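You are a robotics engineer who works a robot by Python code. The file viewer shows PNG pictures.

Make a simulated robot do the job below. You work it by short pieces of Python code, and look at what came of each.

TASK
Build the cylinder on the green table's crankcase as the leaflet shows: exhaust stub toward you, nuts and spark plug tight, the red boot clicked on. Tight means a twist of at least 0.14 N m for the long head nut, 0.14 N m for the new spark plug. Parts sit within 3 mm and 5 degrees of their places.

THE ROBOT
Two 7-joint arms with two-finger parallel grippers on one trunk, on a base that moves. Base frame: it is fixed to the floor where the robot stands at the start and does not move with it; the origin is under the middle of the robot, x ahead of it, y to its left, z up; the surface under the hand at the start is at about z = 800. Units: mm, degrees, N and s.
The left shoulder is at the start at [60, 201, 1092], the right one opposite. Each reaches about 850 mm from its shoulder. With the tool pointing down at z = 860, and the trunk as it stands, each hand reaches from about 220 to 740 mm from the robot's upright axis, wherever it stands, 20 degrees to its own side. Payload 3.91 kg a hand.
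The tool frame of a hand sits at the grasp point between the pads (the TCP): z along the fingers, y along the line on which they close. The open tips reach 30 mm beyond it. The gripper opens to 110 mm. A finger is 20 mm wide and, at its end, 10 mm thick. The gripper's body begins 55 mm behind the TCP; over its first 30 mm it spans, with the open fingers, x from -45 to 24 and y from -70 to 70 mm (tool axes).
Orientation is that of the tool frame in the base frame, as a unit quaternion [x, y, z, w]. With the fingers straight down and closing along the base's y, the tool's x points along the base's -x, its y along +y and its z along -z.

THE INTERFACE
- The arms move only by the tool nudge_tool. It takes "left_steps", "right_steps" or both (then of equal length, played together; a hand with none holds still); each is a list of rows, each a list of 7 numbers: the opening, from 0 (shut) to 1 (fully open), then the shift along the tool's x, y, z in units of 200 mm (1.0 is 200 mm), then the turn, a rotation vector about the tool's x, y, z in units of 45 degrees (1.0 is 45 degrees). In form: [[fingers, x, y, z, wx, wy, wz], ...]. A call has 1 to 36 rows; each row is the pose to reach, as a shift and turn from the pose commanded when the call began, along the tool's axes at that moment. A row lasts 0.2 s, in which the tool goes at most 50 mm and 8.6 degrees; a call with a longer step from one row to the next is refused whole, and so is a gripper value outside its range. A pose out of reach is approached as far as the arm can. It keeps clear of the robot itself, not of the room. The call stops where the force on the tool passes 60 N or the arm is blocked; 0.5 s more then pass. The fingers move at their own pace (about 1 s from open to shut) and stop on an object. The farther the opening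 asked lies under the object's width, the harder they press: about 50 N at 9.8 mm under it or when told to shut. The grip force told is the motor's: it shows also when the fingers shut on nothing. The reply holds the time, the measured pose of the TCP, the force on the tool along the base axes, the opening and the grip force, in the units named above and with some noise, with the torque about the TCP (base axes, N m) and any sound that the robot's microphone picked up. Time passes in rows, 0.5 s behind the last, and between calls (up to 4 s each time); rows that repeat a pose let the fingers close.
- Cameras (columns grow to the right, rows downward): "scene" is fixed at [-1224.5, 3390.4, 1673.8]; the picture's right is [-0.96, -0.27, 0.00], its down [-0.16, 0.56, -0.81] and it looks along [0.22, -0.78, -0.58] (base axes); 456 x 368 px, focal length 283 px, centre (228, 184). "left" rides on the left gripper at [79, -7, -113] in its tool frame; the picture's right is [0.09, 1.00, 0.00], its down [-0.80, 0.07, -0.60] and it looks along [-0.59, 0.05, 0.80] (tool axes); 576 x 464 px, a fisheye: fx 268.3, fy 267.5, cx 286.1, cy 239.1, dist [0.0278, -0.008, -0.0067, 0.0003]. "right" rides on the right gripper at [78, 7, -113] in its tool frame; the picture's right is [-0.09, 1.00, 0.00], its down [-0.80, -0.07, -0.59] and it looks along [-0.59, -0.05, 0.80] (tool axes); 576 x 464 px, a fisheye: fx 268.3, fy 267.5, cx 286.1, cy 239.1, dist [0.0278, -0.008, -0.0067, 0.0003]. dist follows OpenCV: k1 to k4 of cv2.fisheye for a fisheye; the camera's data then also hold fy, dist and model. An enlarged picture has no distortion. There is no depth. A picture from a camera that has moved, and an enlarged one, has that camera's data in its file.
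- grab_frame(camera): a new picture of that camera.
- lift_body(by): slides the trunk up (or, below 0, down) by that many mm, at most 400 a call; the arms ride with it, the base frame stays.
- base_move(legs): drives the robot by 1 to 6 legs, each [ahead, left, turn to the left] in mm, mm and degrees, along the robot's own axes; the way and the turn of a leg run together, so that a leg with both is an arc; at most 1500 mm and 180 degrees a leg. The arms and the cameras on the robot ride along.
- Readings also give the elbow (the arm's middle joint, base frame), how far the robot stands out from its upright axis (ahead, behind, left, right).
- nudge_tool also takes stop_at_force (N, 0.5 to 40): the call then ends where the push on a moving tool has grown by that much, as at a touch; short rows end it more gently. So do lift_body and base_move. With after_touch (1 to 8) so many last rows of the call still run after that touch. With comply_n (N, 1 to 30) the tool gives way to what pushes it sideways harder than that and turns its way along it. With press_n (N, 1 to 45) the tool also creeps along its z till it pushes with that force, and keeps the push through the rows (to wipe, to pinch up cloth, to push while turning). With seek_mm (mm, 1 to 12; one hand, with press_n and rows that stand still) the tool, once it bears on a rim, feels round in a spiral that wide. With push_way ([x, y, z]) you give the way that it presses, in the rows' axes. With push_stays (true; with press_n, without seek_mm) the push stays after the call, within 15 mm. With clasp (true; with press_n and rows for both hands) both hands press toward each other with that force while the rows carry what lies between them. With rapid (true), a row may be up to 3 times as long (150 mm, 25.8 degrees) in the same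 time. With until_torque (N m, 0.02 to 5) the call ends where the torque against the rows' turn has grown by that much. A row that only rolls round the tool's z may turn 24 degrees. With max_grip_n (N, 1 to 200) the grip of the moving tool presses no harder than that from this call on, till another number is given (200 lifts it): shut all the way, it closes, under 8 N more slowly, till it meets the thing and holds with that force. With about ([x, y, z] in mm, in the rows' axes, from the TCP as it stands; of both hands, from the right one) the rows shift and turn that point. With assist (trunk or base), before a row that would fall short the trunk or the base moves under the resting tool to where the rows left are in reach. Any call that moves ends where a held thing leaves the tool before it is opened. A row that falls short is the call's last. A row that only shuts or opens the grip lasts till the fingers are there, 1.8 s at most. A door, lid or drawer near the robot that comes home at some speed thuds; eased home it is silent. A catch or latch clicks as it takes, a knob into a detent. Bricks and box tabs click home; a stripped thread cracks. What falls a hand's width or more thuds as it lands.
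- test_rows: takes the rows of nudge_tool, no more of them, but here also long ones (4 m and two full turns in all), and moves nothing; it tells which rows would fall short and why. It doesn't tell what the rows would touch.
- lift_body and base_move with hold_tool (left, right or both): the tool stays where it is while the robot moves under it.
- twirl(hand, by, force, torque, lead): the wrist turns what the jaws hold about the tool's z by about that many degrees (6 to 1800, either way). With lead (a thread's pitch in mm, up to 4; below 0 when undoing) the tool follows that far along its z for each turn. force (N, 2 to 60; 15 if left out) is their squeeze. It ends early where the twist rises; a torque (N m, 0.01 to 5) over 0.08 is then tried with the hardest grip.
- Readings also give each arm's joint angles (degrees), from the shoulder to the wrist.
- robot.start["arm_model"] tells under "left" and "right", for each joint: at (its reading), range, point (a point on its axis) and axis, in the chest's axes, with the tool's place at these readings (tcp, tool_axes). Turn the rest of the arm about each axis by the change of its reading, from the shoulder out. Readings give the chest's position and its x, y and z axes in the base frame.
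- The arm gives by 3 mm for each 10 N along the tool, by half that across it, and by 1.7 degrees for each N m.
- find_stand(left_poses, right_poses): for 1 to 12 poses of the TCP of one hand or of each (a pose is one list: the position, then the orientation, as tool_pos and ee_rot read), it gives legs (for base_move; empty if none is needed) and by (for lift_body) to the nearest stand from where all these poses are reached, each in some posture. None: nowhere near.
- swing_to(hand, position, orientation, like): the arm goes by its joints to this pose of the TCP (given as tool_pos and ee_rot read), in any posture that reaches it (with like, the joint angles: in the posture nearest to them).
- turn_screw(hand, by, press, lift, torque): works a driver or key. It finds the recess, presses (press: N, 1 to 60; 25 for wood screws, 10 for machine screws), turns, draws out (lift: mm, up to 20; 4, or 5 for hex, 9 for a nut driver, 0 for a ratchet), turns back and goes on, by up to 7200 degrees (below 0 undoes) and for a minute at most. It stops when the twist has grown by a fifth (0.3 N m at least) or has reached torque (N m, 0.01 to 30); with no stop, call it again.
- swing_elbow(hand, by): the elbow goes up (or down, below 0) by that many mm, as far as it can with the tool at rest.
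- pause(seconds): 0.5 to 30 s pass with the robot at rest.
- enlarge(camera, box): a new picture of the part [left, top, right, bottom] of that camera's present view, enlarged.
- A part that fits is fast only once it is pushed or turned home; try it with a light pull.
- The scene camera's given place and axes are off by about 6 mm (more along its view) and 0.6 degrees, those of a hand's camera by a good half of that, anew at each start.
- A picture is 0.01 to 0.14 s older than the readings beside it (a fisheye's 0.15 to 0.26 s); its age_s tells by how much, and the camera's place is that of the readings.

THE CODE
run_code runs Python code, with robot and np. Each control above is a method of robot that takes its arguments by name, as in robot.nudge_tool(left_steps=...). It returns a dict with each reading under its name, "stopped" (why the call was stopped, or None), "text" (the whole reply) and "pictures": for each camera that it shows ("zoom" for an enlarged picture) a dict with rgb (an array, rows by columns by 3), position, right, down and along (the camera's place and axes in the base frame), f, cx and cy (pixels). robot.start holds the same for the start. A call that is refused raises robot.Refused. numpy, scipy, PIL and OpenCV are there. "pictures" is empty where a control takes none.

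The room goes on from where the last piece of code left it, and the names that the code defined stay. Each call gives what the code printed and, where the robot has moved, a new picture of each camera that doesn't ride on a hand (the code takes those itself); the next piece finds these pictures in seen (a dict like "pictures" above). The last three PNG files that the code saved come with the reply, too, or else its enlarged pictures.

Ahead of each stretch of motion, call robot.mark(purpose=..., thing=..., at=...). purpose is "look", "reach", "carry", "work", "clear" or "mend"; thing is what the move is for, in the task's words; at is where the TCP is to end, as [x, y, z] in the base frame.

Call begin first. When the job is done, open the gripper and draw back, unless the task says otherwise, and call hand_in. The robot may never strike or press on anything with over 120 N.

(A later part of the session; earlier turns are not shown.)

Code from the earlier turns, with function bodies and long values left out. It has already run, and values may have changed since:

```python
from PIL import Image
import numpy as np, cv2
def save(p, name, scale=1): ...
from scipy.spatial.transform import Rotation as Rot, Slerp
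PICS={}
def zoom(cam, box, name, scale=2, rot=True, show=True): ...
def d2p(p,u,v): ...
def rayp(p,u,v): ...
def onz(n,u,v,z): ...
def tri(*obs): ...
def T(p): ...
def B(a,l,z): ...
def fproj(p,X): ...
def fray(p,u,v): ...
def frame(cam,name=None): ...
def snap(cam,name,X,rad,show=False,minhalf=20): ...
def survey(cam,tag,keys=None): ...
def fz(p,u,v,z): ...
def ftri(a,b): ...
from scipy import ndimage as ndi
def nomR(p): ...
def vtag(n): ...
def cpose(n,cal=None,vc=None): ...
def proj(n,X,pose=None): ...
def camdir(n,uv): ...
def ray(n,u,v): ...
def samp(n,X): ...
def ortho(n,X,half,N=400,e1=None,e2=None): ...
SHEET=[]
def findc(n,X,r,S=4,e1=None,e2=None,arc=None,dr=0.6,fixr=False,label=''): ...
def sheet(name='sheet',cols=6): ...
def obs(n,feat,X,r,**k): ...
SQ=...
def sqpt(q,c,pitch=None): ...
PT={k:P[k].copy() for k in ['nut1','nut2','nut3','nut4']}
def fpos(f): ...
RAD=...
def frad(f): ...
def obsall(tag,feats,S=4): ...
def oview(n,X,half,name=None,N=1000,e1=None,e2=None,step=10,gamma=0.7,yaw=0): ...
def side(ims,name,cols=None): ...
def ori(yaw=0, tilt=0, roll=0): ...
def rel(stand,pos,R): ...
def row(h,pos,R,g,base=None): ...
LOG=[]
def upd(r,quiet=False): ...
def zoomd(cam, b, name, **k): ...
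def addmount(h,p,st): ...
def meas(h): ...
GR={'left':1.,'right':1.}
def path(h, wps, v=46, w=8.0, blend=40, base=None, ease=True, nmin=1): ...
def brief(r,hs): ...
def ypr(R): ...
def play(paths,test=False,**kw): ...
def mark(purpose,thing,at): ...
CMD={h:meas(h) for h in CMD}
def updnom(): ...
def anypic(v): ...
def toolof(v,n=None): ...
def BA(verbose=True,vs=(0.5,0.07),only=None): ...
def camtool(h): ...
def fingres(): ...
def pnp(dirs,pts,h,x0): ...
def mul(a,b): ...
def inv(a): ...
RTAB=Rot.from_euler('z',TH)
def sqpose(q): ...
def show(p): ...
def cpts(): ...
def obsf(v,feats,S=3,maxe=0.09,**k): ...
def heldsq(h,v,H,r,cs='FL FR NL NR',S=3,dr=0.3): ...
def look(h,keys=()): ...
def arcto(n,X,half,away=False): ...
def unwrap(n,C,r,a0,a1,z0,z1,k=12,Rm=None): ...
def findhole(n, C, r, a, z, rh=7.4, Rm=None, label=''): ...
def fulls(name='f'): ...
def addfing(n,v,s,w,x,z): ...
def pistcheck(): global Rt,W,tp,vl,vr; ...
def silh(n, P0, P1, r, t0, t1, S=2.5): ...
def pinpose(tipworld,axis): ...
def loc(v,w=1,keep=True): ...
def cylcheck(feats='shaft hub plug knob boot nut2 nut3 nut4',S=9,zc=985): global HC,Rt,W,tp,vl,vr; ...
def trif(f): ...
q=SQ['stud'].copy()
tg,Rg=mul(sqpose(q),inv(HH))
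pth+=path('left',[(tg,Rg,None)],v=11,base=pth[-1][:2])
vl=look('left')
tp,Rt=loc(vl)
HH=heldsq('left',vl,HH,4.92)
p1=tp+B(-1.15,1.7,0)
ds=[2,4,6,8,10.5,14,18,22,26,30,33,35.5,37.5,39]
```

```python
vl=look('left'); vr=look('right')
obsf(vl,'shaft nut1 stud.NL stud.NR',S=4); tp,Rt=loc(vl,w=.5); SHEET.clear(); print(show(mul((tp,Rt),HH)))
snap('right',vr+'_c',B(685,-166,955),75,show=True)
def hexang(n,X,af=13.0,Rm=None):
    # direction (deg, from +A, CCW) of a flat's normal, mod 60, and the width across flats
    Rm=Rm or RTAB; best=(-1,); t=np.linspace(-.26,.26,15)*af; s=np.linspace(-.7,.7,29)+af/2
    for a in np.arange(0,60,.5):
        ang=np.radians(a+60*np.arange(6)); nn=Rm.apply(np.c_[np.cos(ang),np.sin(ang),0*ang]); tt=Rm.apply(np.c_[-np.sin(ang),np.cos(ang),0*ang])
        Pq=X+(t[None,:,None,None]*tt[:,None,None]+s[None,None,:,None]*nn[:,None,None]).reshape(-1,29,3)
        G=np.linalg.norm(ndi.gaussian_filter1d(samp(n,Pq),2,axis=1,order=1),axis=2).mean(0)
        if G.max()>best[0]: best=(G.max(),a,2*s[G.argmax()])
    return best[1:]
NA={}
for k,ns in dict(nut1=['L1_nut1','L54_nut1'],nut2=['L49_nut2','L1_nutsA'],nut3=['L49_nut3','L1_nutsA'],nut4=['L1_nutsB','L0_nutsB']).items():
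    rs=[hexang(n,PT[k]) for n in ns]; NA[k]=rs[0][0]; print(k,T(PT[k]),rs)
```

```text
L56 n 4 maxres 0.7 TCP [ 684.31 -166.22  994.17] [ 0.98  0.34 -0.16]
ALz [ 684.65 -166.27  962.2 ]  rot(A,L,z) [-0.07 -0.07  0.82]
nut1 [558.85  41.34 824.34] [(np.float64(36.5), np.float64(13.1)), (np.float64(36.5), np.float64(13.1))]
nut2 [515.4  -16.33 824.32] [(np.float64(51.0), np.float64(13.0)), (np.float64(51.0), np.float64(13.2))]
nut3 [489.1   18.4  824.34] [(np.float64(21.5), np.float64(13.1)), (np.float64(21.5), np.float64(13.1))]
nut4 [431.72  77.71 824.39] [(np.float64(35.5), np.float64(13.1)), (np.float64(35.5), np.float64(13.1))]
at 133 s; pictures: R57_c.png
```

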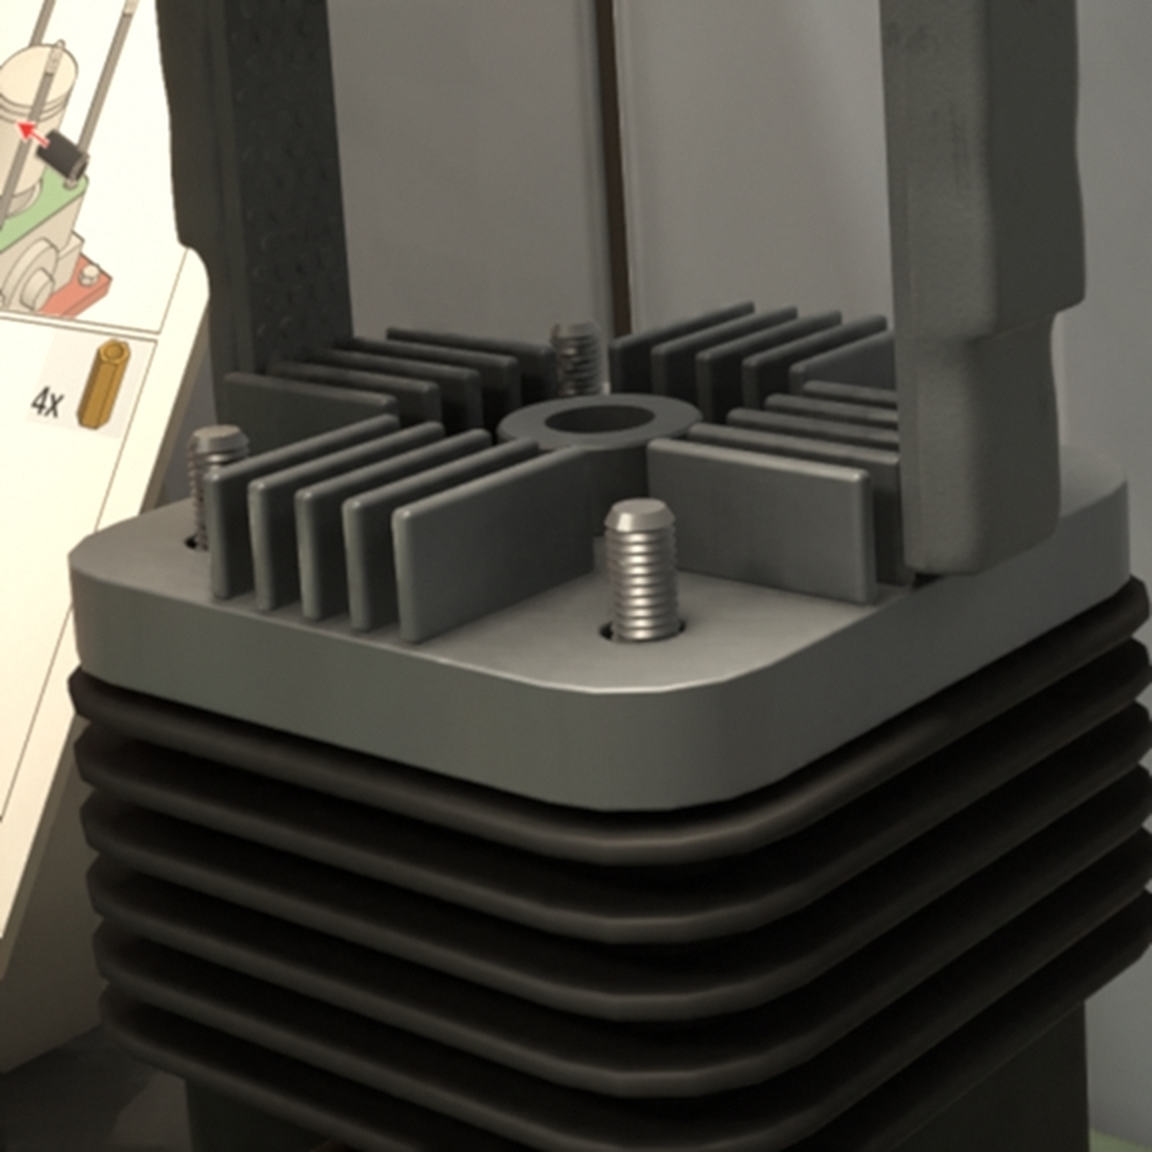

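```python
CMD['left']=(tp-[0,0,2.5],Rt); GR['left']=1.
def nutpose(k,depth=7.0): return PT[k]+[0,0,29.4-depth],ori((NA[k]-30+15)%60-15)
Gn,Rn=nutpose('nut1')
mark('clear','cylinder head',tp+[0,0,50])
pth=[(tp,Rt,1.),(tp,Rt,1.)]+[(tp+[0,0,d],Rt,1.) for d in (3,7,12,18)]
pth+=path('left',[(tp+[0,0,55],None,None),(B(575,-45,1030),Rn,40),(Gn+[0,0,90],None,34),(Gn+[0,0,45],None,None)],v=38,blend=30,base=pth[-1][:2]); GR['left']=34/110
pth+=path('left',[(Gn+[0,0,18],Rn,None)],v=13,base=pth[-1][:2])
print([tuple(np.round(T(p[0])).astype(int).tolist()) for p in pth])
play({'left':pth},test=True)
mark('reach','long head nut',Gn)
r=play({'left':pth})
```

```text
[(684, -166, 994), (684, -166, 994), (684, -166, 997), (684, -166, 1001), (684, -166, 1006), (684, -166, 1012), (684, -166, 1027), (678, -159, 1047), (654, -132, 1044), (629, -104, 1039), (603, -77, 1035), (581, -49, 1027), (571, -23, 1006), (566, 3, 979), (561, 28, 951), (559, 41, 924), (559, 41, 903), (559, 41, 892), (559, 41, 888), (559, 41, 881), (559, 41, 873), (559, 41, 867), (559, 41, 865)]
23 rows: every row is in reach
t 138.1 stopped: None
  left T [557.59  41.93 864.2 ] ypr [ 6.37 -0.18  0.44] F [ 0.35 -0.61  0.7 ] M [0.02 0.01 0.01] w 34.7 gf 0.0
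  >> ["left joints allow a turn about the tool's z of: [250.0, -200.0]", 'stops so far: 1, the hardest at 63 N']
at 138 s; pictures: scene
```

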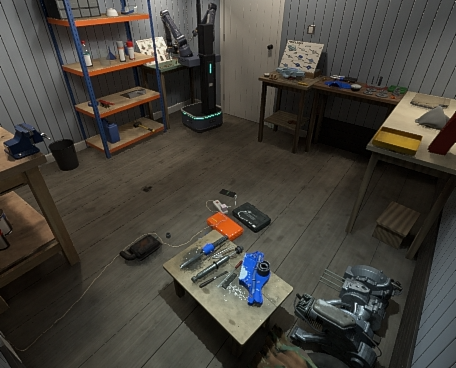

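```python
vl=look('left'); vr=look('right'); fulls()
obsf(vl,'nut1 nut2 nut3 boot knob',S=4); tp,Rt=loc(vl); print(T(Gn),ypr(Rn))
obsf(vr,'stud.NR stud.FR shaft knob plug boot nut2 nut4',S=5); loc(vr)
X=B(684.9,-166.4,974.5); snap('right',vr+'_b',X,20); print(T(findc(vr+'_b',X,7.25)[0])); sheet('s1')
```

```text
out of view knob
L58 n 4 maxres 1.3 TCP [557.37  42.36 865.32] [ 6.36 -0.18  0.33]
[558.85  41.34 846.74] [ 6.5 -0.   0. ]
R59 n 8 maxres 2.1 TCP [ 525.12 -317.27 1039.02] [42.89 43.99  0.2 ]
[ 684.29 -166.59  974.5 ]
at 138 s; pictures: f.png, s1.png
```

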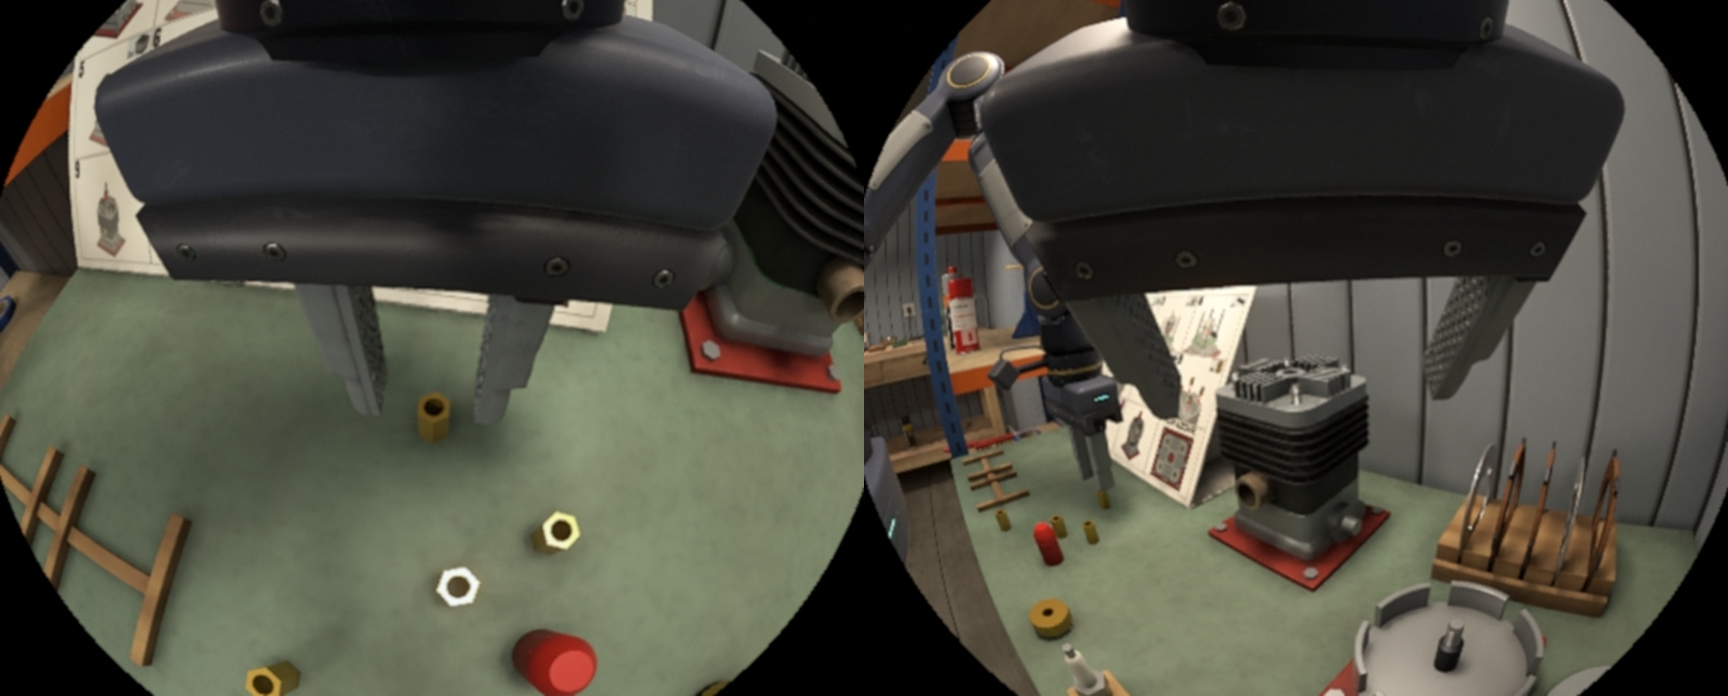

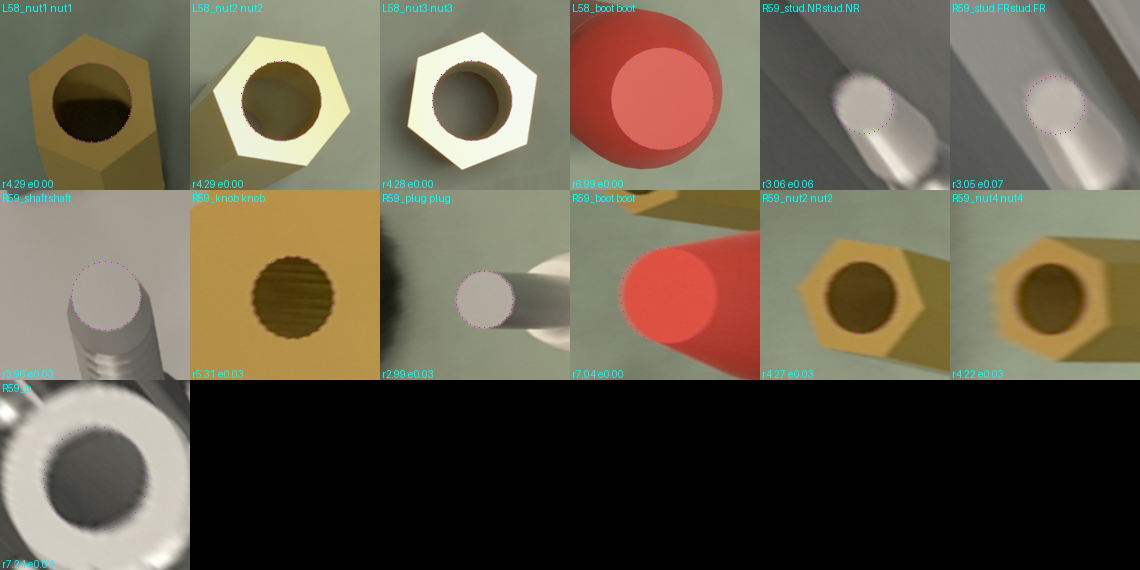

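```python
def grasp(h,tp,Rt,G,Rg,w,f):
    CMD[h]=(tp,Rt); pth=path(h,[(G,Rg,w)],v=7)
    return play({h:pth+[(G,Rg,0.)]},max_grip_n=f)
r=grasp('left',tp,Rt,Gn,Rn,24,20)
```

```text
t 140.9 stopped: None
  left T [559.63  39.84 845.8 ] ypr [ 6.6   0.03 -0.23] F [-0.68 -1.25  3.  ] M [-0.01 -0.03  0.  ] w 12.4 gf 16.1
  >> ["left joints allow a turn about the tool's z of: [250.0, -200.0]", 'stops so far: 1, the hardest at 63 N']
at 141 s; pictures: scene
```

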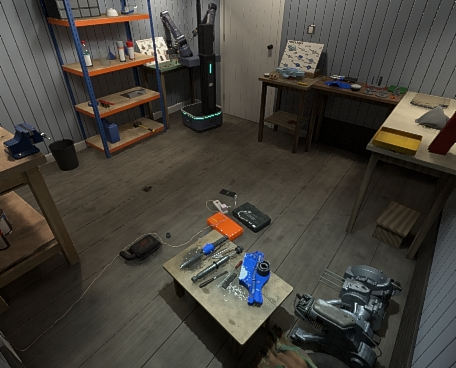

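```python
def heldpt(h,v,X,r,tp,Rt,S=3):
    n=v+'_held'; snap(h,n,X-[0,0,8],r+18,show=True); Y,rr,e=findc(n,X,r,S=S); Hn=Rt.inv().apply(Y-tp); print('in hand',Hn,'r %.2f e %.2f'%(rr,e),'at',T(Y)); return Hn
vl=look('left'); obsf(vl,'nut2 nut3 boot',S=4); tp,Rt=loc(vl)
HN=heldpt('left',vl,PT['nut1'],4.28,tp,Rt); AX=Rt.inv().apply([0,0,-1]); sheet('s1')
```

```text
L60 n 3 maxres 1.7 TCP [559.37  41.26 845.72] [ 6.61  0.05 -0.22]
in hand [ 0.15 -0.01 21.39] r 4.30 e 0.00 at [559.25  41.15 824.34]
at 141 s; pictures: L60_held.png, s1.png
```

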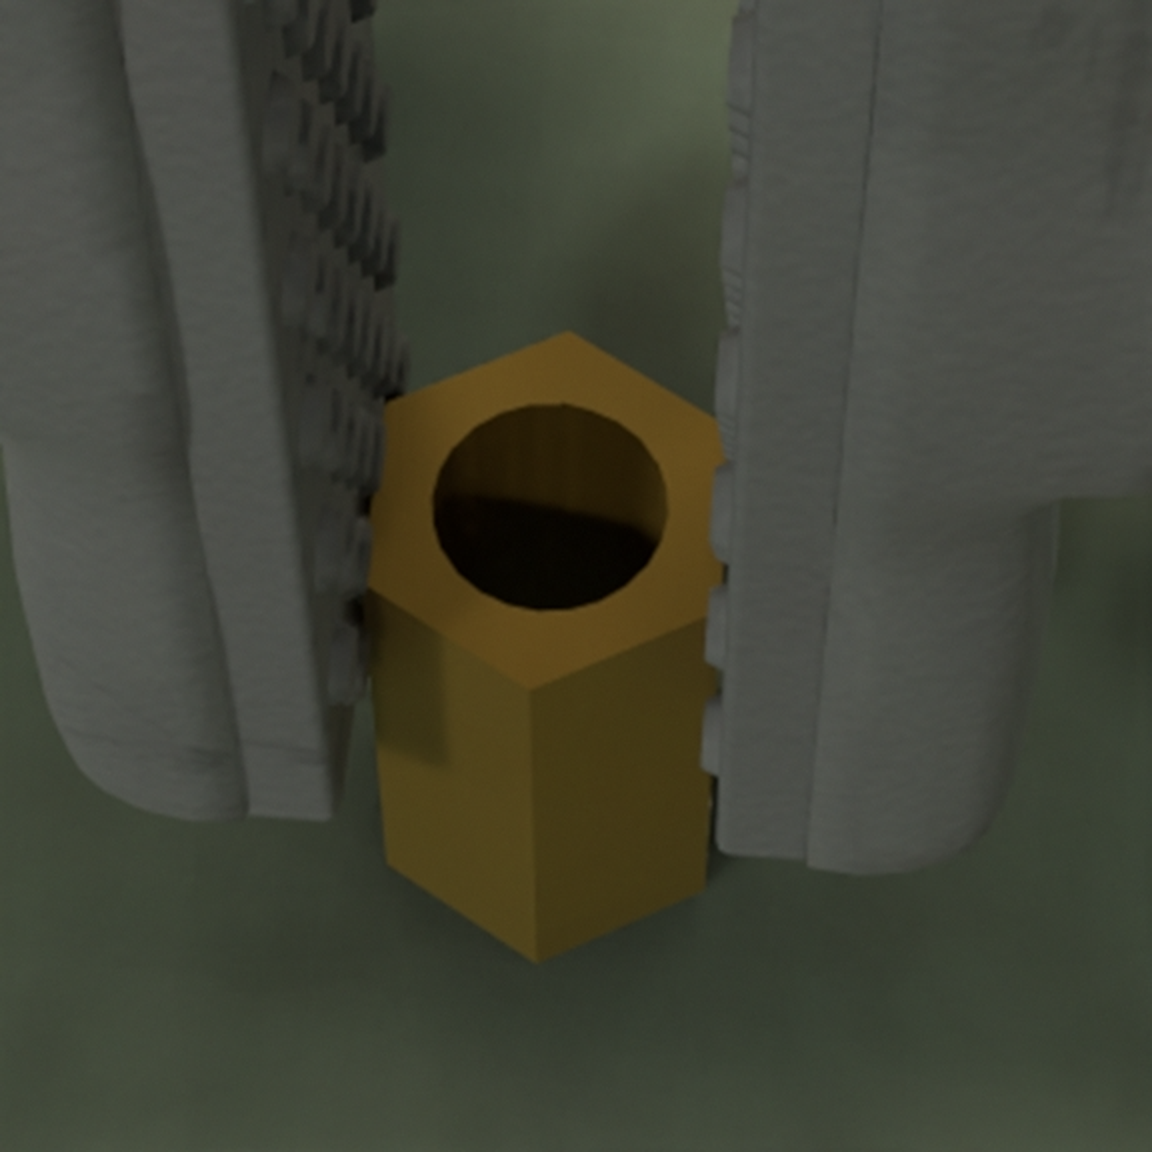

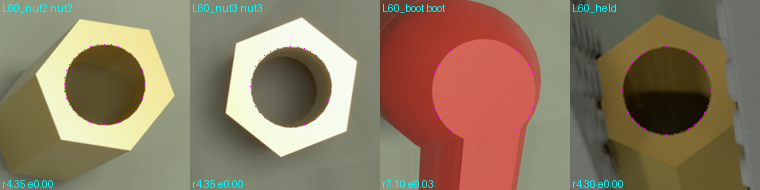

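```python
def carry_nut(c,yaw,tp,Rt,HN):
    CMD['left']=(tp,Rot.concatenate([Rt,CMD['left'][1]]).mean())
    Rg=ori(yaw); tg=fpos('stud.'+c)+[0,0,6]-Rg.apply(HN+[0,0,24]); t0=T(tp)
    pth=path('left',[(tp+[0,0,90],None,None),(B(585,-75,1058),ori(yaw*.7),None),(tg+[0,0,24],Rg,None)],v=40,blend=45)
    pth+=path('left',[(tg,Rg,None)],v=11,base=pth[-1][:2])
    play({'left':pth},test=True); mark('carry','long head nut',tg-[0,0,8]); return play({'left':pth})
r=carry_nut('NL',45,tp,Rt,HN)
```

```text
16 rows: every row is in reach
t 144.5 stopped: None
  left T [ 648.89 -132.25 1029.1 ] ypr [45.18 -0.07 -0.34] F [-0.02 -0.22 -0.5 ] M [ 0.01  0.01 -0.01] w 12.3 gf 16.7
  >> ["left joints allow a turn about the tool's z of: [280.0, -120.0]", 'stops so far: 1, the hardest at 63 N']
at 144 s; pictures: scene
```

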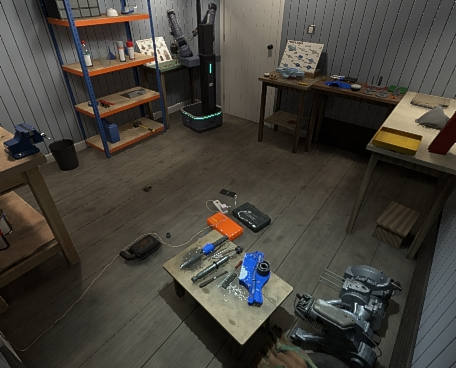

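```python
PT['boss2']=B(684.6,-166.3,974.5); RAD['boss2']=7.25
def nutcheck(c,feats,show=True):
    global vl,vr,tp,Rt,NB
    vl=look('left'); vr=look('right')
    if show: fulls()
    obsf(vl,feats,S=4); tp,Rt=loc(vl)
    X=tp+Rt.apply(HN); n=vl+'_held'; snap('left',n,X-[0,0,10],26); Y,rr,e=findc(n,X,4.28,S=2); print('in hand',Rt.inv().apply(Y-tp),rr)
    NB=Y+Rt.apply([0,0,24]); print('nut bottom - stud',T(NB-fpos('stud.'+c))); sheet('s1')
    p=snap('right',vr+'_c',fpos('stud.'+c)+[0,0,8],30,minhalf=18)
    side([Image.fromarray(PICS[k]['rgb']).resize((760,760),Image.LANCZOS).rotate(180) for k in (n,vr+'_c')],'o1')
nutcheck('NL','stud.NL stud.NR stud.FR shaft nut2 nut3 boot knob')
```

```text
dropped stud.NL 2.99 0.4
out of view shaft
L61 n 6 maxres 1.3 TCP [ 649.57 -130.95 1028.8 ] [45.18 -0.03 -0.32]
in hand [ 0.12  0.   21.39] 4.309303675827691
nut bottom - stud [0.71 0.33 6.63]
at 144 s; pictures: f.png, s1.png, o1.png
```

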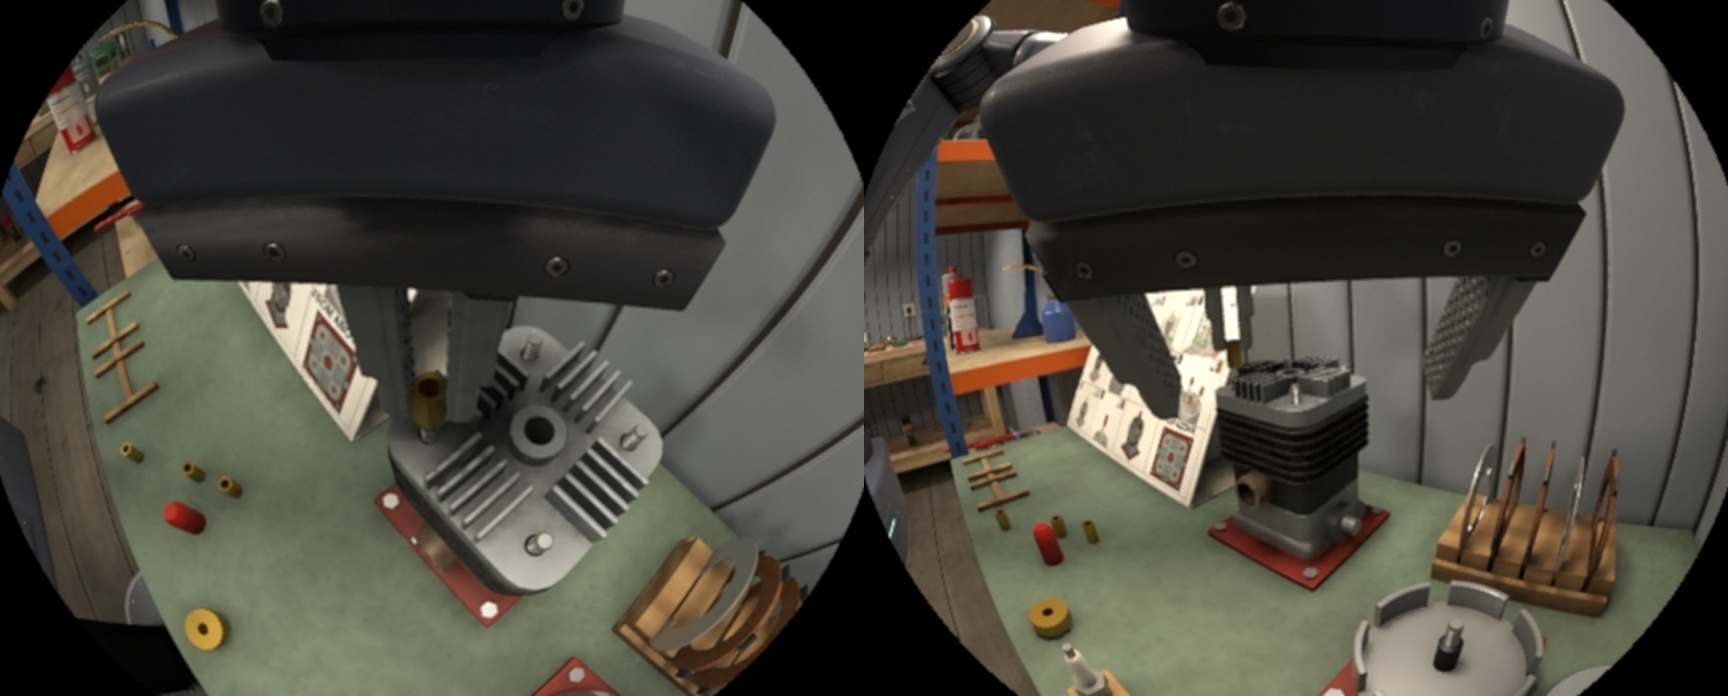

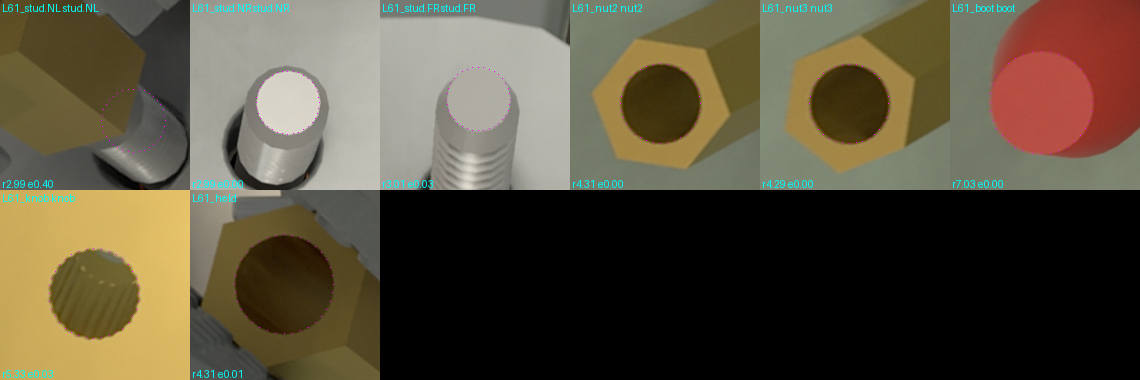

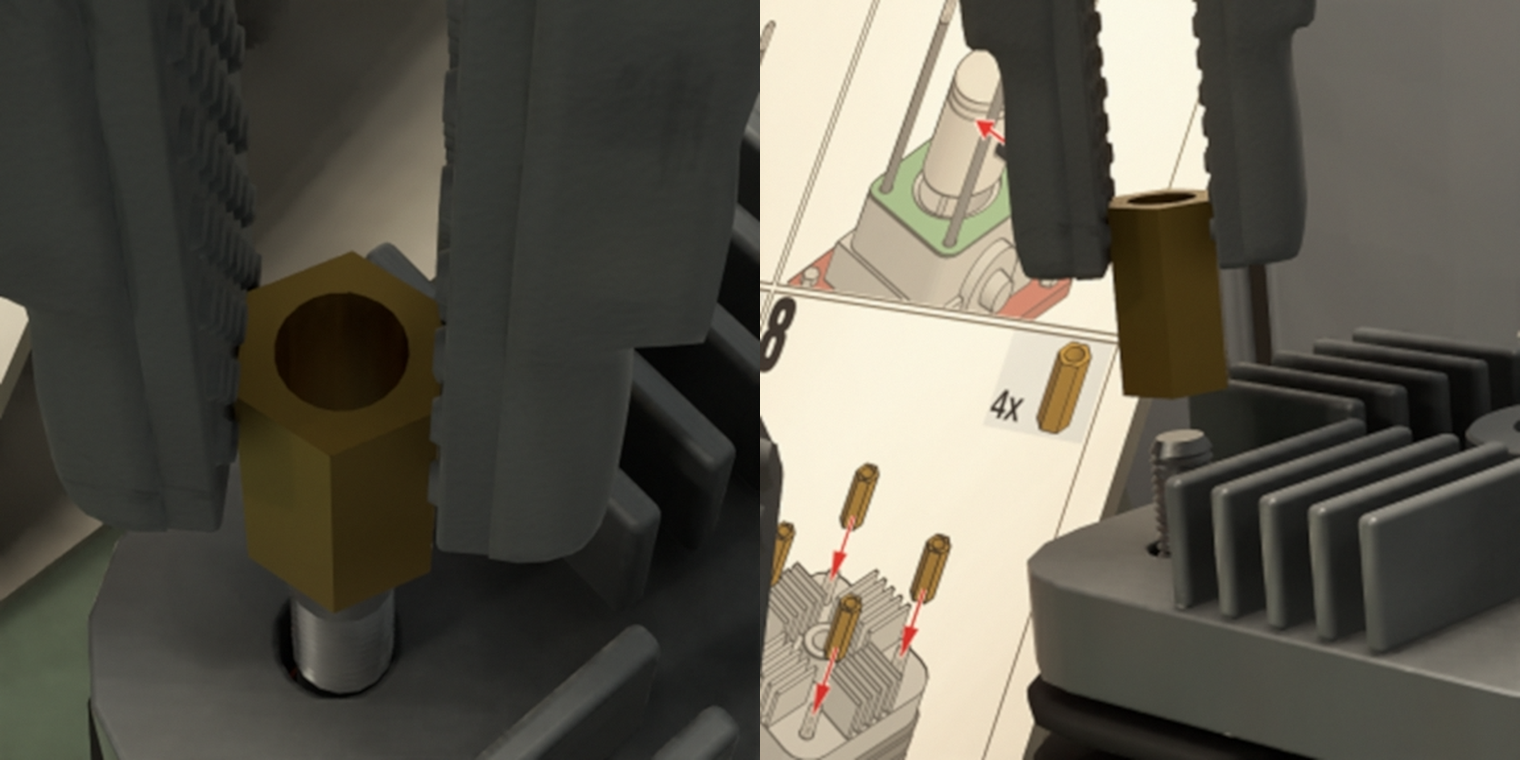

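```python
obsf(vl,'boss2'); SHEET.clear()
def lower_nut(c,depth=15):
    CMD['left']=(tp,Rt); off=NB-fpos('stud.'+c); p1=tp-0.85*np.r_[off[:2],0]
    ds=np.arange(2,off[2]+depth+.1,2)
    return play({'left':[(p1-[0,0,d],Rt,0.) for d in ds]},stop_at_force=4)
r=lower_nut('NL')
```

```text
t 147.1 stopped: stopped in row 10 (left hand): the force on the tool changed by as much as was asked; the commanded pose now lies on the row's line, as far along as the tool got
  left T [ 649.32 -131.43 1013.9 ] ypr [45.07 -0.05 -0.22] F [-1.12  0.63 -0.5 ] M [-0.    0.05 -0.02] w 12.3 gf 16.4
  >> ["left joints allow a turn about the tool's z of: [290.0, -120.0]", 'stops so far: 1, the hardest at 63 N', "stopped in row 10 (left hand): the force on the tool changed by as much as was asked; the commanded pose now lies on the row's line, as far along as the tool got"]
at 147 s; pictures: scene, 792_zoom.png
```

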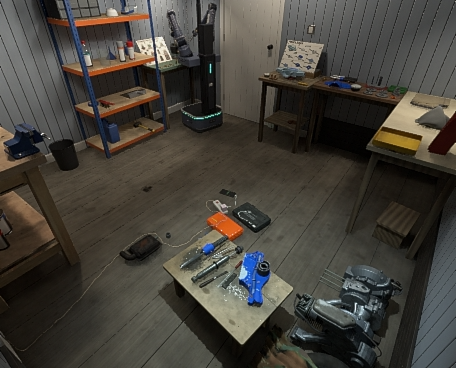

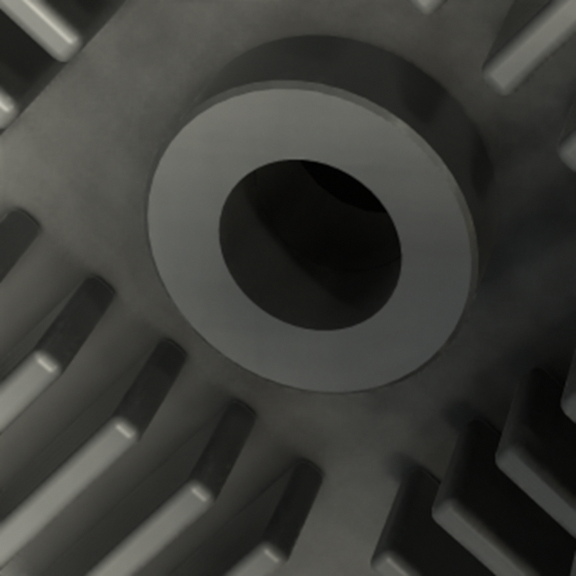

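```python
nutcheck('NL','stud.NR stud.FR nut2 nut3 boot knob',show=False)
```

```text
L63 n 6 maxres 1.5 TCP [ 649.05 -131.4  1012.7 ] [45.14 -0.06 -0.26]
in hand [ 0.22 -0.02 21.39] 4.293738456374925
nut bottom - stud [ 0.08 -0.2  -9.48]
at 147 s; pictures: s1.png, o1.png
```

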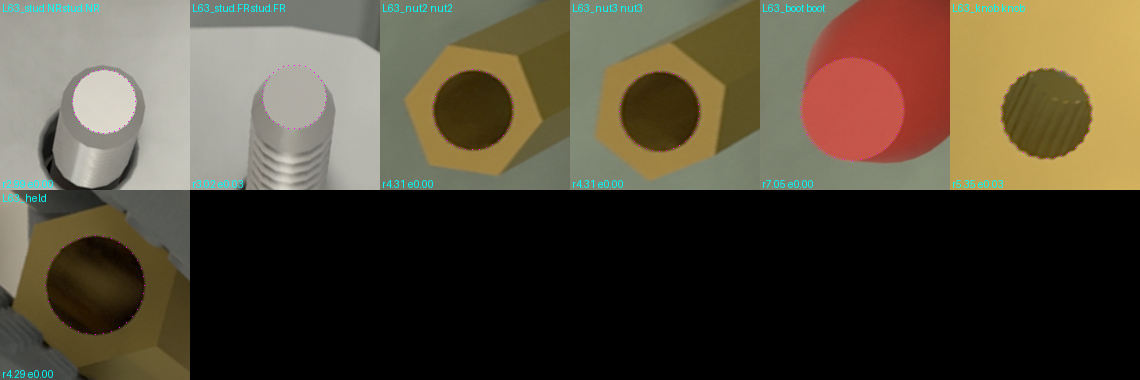

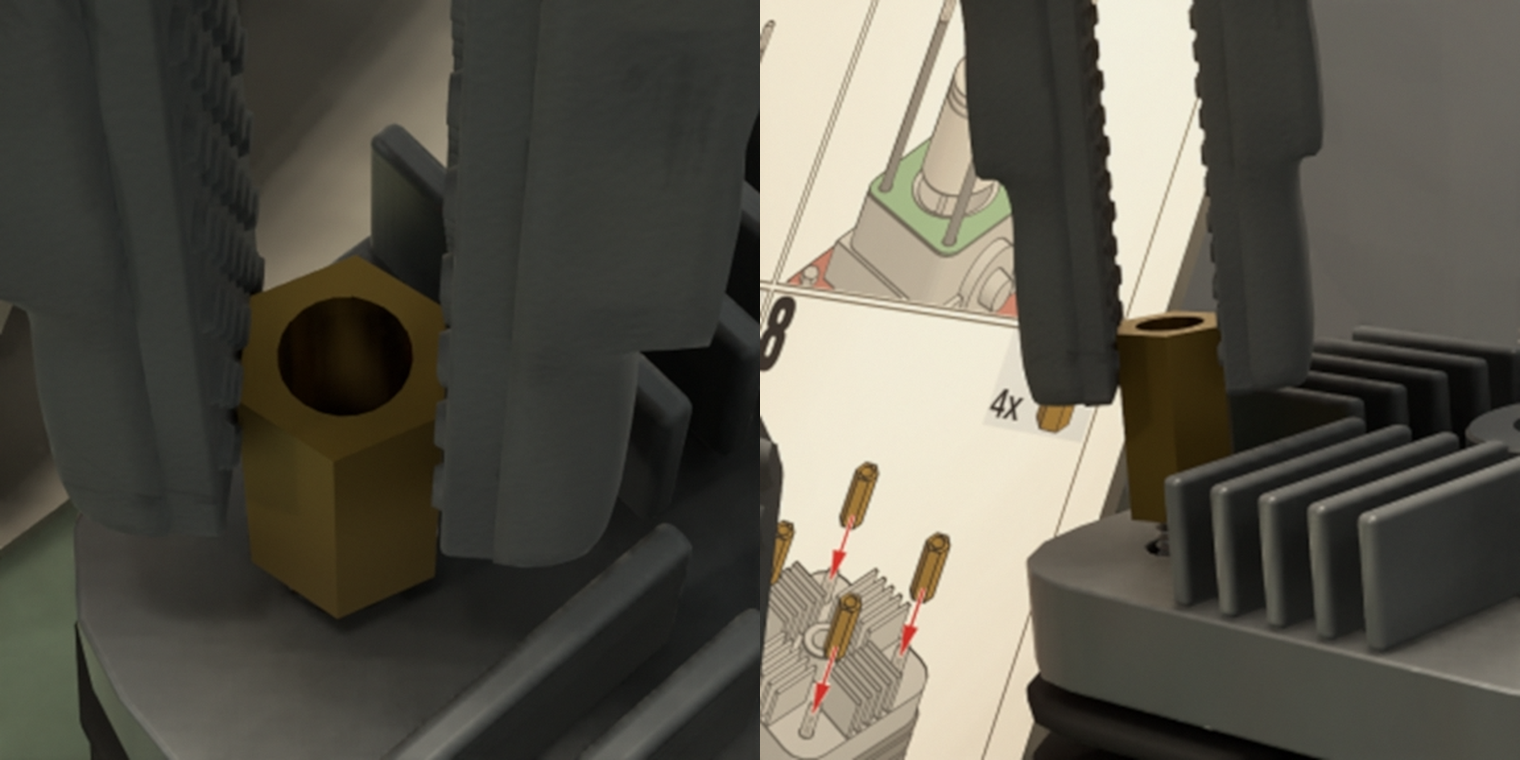

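```python
def twirl(h,**k):
    r=upd(robot.twirl(hand=h,**k),True); CMD[h]=meas(h); GR[h]=r[h+'_grip_width']/110; brief(r,[h]); return r
mark('work','long head nut',tp-[0,0,3])
r=twirl('left',by=720,force=15,torque=0.22,lead=0.7)
```

```text
t 172.8 stopped: None
  left T [ 648.4  -131.05 1011.5 ] ypr [-135.51    0.31   -0.18] F [-0.71  0.15  0.2 ] M [-0.   -0.02  0.04] w 20.5 gf 0.1
  >> ['stops so far: 1, the hardest at 63 N', 'fingers rolled: 720.0', 'strokes: 5']
at 173 s; pictures: scene
```

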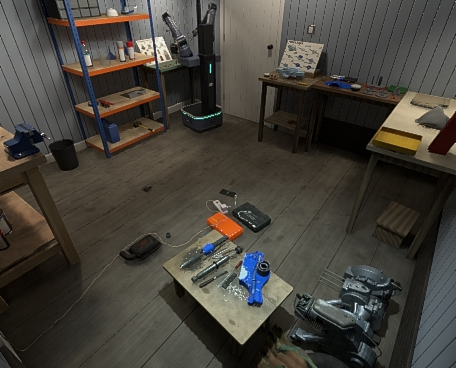

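```python
def axisheight(n,C,z0,r,S=3):
    z=z0
    for it in range(2):
        Y,rr,e=findc(n,np.r_[C[:2],z],r,S=S if it==0 else 1); o=cpose(n)[0]; d=Y-o; t=(C[:2]-o[:2])@d[:2]/(d[:2]@d[:2]); Q=o+t*d; z=Q[2]
        if it==0: SHEET.pop()
    return z,np.linalg.norm(Q[:2]-C[:2]),rr,e
def nutstate(c,feats,z0=987):
    global vl,vr,tp,Rt
    vl=look('left'); vr=look('right'); obsf(vl,feats,S=4); tp,Rt=loc(vl); C=fpos('stud.'+c)
    n=vl+'_held'; snap('left',n,np.r_[C[:2],z0-8],26); z,off,rr,e=axisheight(n,C,z0,4.28)
    print('nut top %.2f (seated 986.2) off %.2f r %.2f e %.2f; tips z %.2f'%(z,off,rr,e,tp[2]-29.4),'tip axis - stud',T(tp+Rt.apply([0,0,26])-C)[:2],'hex',hexang(n,np.r_[C[:2],z]),'fingers',(ypr(Rt)[0]+90)%60); sheet('s1')
    snap('right',vr+'_c',C+[0,0,2],30,minhalf=18)
    side([Image.fromarray(PICS[k]['rgb']).resize((760,760),Image.LANCZOS).rotate(180) for k in (n,vr+'_c')],'o1')
nutstate('NL','stud.NR stud.FR stud.FL boss2 nut2 nut3 boot shaft',989)
```

```text
dropped stud.NR 3.35 0.21
dropped shaft 4.3 0.19
L65 n 6 maxres 2.3 TCP [ 649.04 -131.27 1011.4 ] [-135.5     0.25   -0.34]
nut top 988.90 (seated 986.2) off 0.01 r 4.29 e 0.02; tips z 982.00 tip axis - stud [-0.09  0.32] hex (np.float64(15.0), np.float64(13.0)) fingers 14.500310720548043
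at 173 s; pictures: s1.png, o1.png
```

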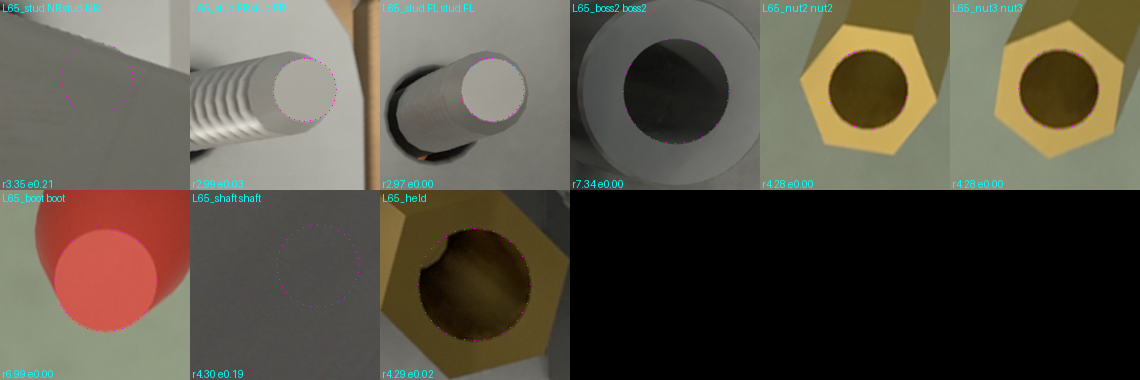

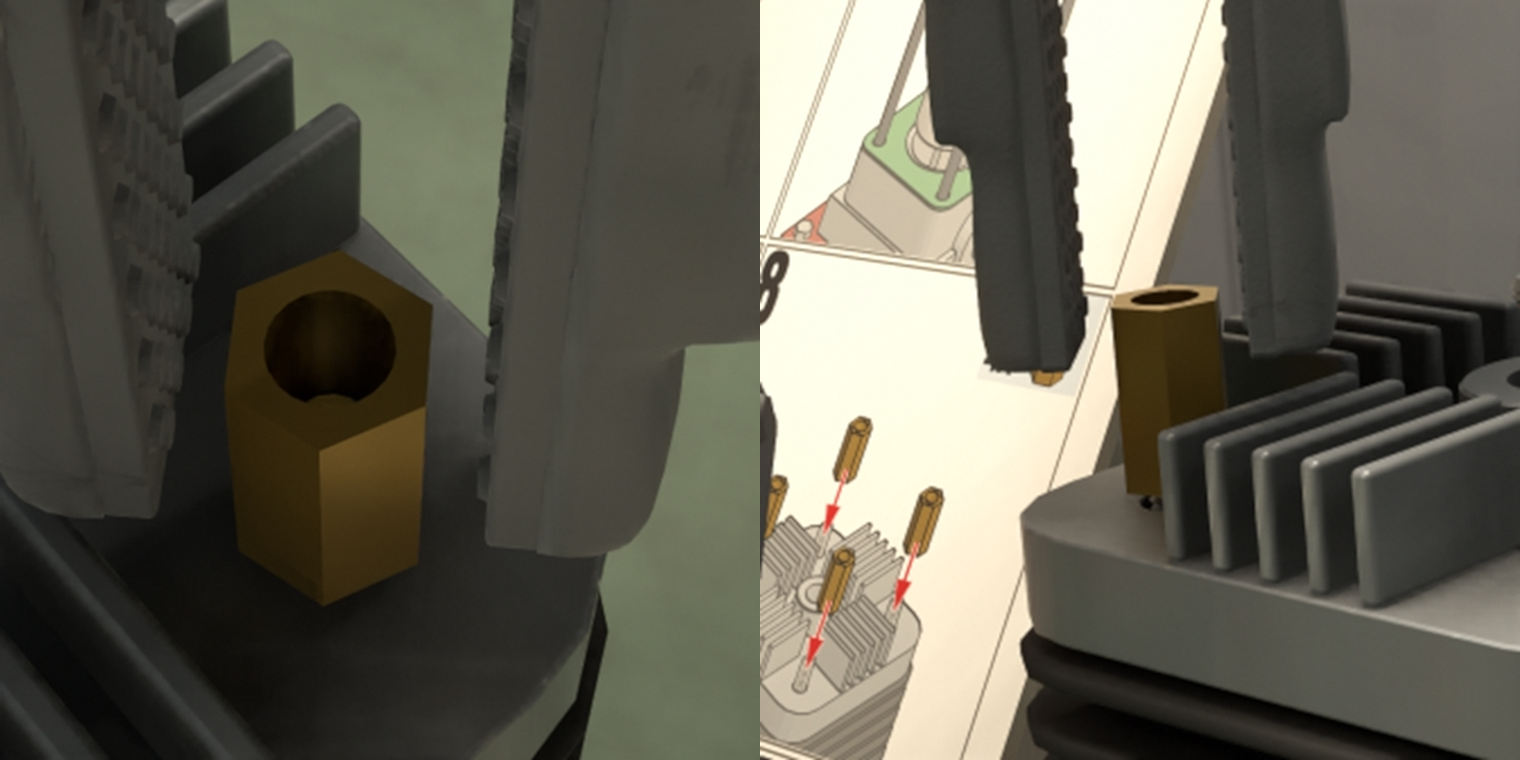

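```python
print(LOG[-1]['text'])
r=twirl('left',by=1080,force=15,torque=0.22,lead=0.6)
```

```text
time_s: 172.8
left_tool_pos: [552.1, -364.4, 1011.5]
left_ee_rot: [0.981, 0.195, -0.003, -0.001]
left_force: [-0.6, 0.4, 0.2]
left_mean force: [-0.28, -0.11, -0.49]
left_moment: [-0.01, -0.02, 0.04]
left_grip_width: 20.5
left_finger_force: 0.1
left_joint angles: [-13.5, 50.6, 19.7, 73.2, -34.5, 72.1, -80.2]
left_elbow: [485.3, -72.2, 1313.4]
right_tool_pos: [367.8, -491.2, 1038.7]
right_ee_rot: [-0.169, 0.912, 0.069, 0.368]
right_force: [0.6, 0.3, 0.4]
right_mean force: [0.43, 0.14, 0.06]
right_moment: [0.02, -0.02, 0.0]
right_grip_width: 101.1
right_finger_force: 0.1
right_joint angles: [5.4, 13.8, -8.4, 116.5, 41.8, 37.6, -104.4]
right_elbow: [37.1, -415.4, 1397.2]
trunk travel left (down, up): [-536.0, 54.0]
robot x, y, heading: [107.0, -74.8, -34.5]
stands out: [594.0, 287.0, 293.0, 386.0]
chest position: [106.9, -75.6, 1091.4]
chest axes: [[0.8219, -0.5697, -0.002], [0.5697, 0.8219, 0.0006], [0.0013, -0.0016, 1.0]]
stops so far: 1, the hardest at 63 N
fingers rolled: 720.0
strokes: 5
t 214.9 stopped: the twist at the wrist rose to the torque asked for
  left T [ 648.63 -131.6  1008.8 ] ypr [-87.54  -0.69  -0.78] F [-0.05 -0.67  0.2 ] M [-0.03 -0.01 -0.02] w 21.0 gf 0.1
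  >> ['stops so far: 1, the hardest at 63 N', 'fingers rolled: 726.0', 'strokes: 7', 'stopped: the twist at the wrist rose to the torque asked for']
at 215 s; pictures: scene
```

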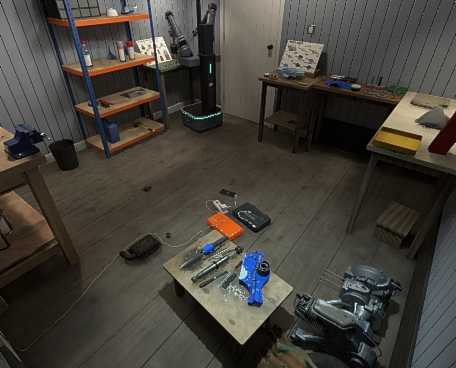

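```python
nutstate('NL','stud.NR stud.FR stud.FL boss2 nut2 nut3 boot shaft',986.3)
```

```text
dropped stud.NR 2.99 0.24
dropped stud.FR 3.11 0.16
dropped boss2 7.0 0.44
dropped shaft 3.83 0.29
L67 n 4 maxres 1.8 TCP [ 649.83 -131.79 1009.8 ] [-87.61  -0.65  -0.77]
nut top 986.29 (seated 986.2) off 0.09 r 4.30 e 0.00; tips z 980.40 tip axis - stud [0.52 0.05] hex (np.float64(2.5), np.float64(13.1)) fingers 2.3902108673171796
at 215 s; pictures: s1.png, o1.png
```

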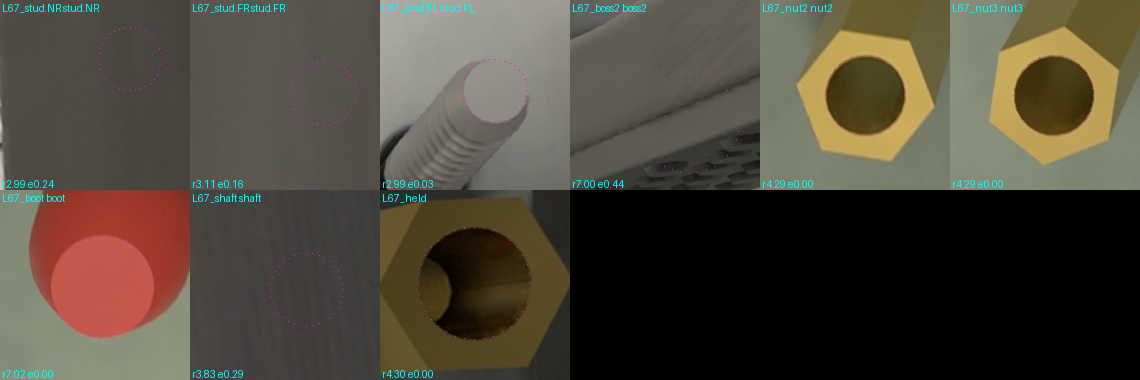

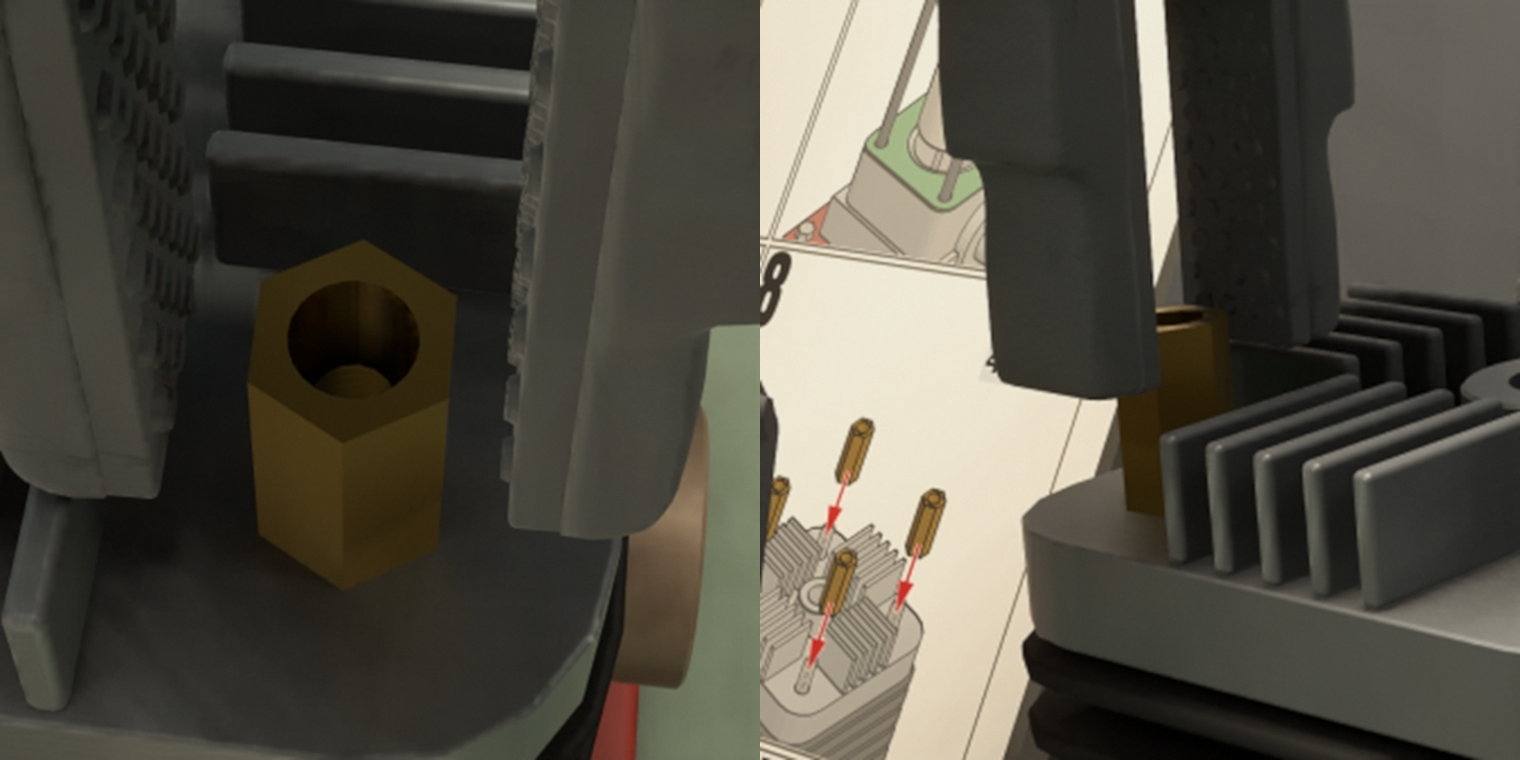

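```python
def goto_nut(k,yaw,depth=7.0):
    global Gn,Rn
    CMD['left']=(tp,Rt); Gn=PT[k]+[0,0,29.4-depth]; Rn=ori(yaw); y0=ypr(Rt)[0]
    mark('reach','long head nut',Gn)
    pth=[(tp+[0,0,d],Rt,GR['left']) for d in (4,11)]
    pth+=path('left',[(tp+[0,0,42],None,None),(B(565,-60,1040),ori(y0*.3+yaw*.7),34),(Gn+[0,0,100],Rn,34),(Gn+[0,0,45],None,None)],v=40,blend=30,base=pth[-1][:2]); GR['left']=34/110
    pth+=path('left',[(Gn+[0,0,18],Rn,None)],v=13,base=pth[-1][:2])
    play({'left':pth},test=True); return play({'left':pth})
r=goto_nut('nut2',-39)
```

```text
19 rows: every row is in reach
t 219.1 stopped: None
  left T [516.19 -14.7  864.7 ] ypr [-39.08   0.1    0.06] F [-0.61  0.18 -0.8 ] M [-0.02 -0.01  0.04] w 33.3 gf 0.0
  >> ["left joints allow a turn about the tool's z of: [220.0, -240.0]", 'stops so far: 1, the hardest at 63 N']
at 219 s; pictures: scene
```

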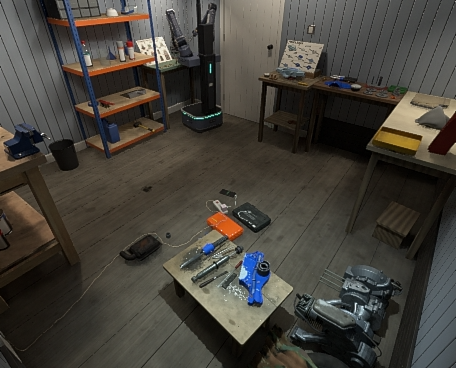

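```python
vl=look('left'); frame('left','fl'); obsf(vl,'nut2 nut3 nut4 boot knob plug',S=4); tp,Rt=loc(vl); sheet('s1'); print(T(Gn))
if not r['stopped'] and np.linalg.norm(tp-Gn-[0,0,18])<7: r=grasp('left',tp,Rt,Gn,Rn,24,20)
```

```text
out of view nut4
L69 n 5 maxres 2.1 TCP [515.37 -15.69 864.45] [-39.12   0.15   0.06]
[515.4  -16.33 846.72]
t 221.6 stopped: None
  left T [515.66 -15.78 846.  ] ypr [-39.18  -0.06   0.1 ] F [ 0.19  0.07 -0.8 ] M [ 0.04 -0.02  0.03] w 12.5 gf 17.2
  >> ["left joints allow a turn about the tool's z of: [220.0, -240.0]", 'stops so far: 1, the hardest at 63 N']
at 222 s; pictures: scene, fl.png, s1.png
```

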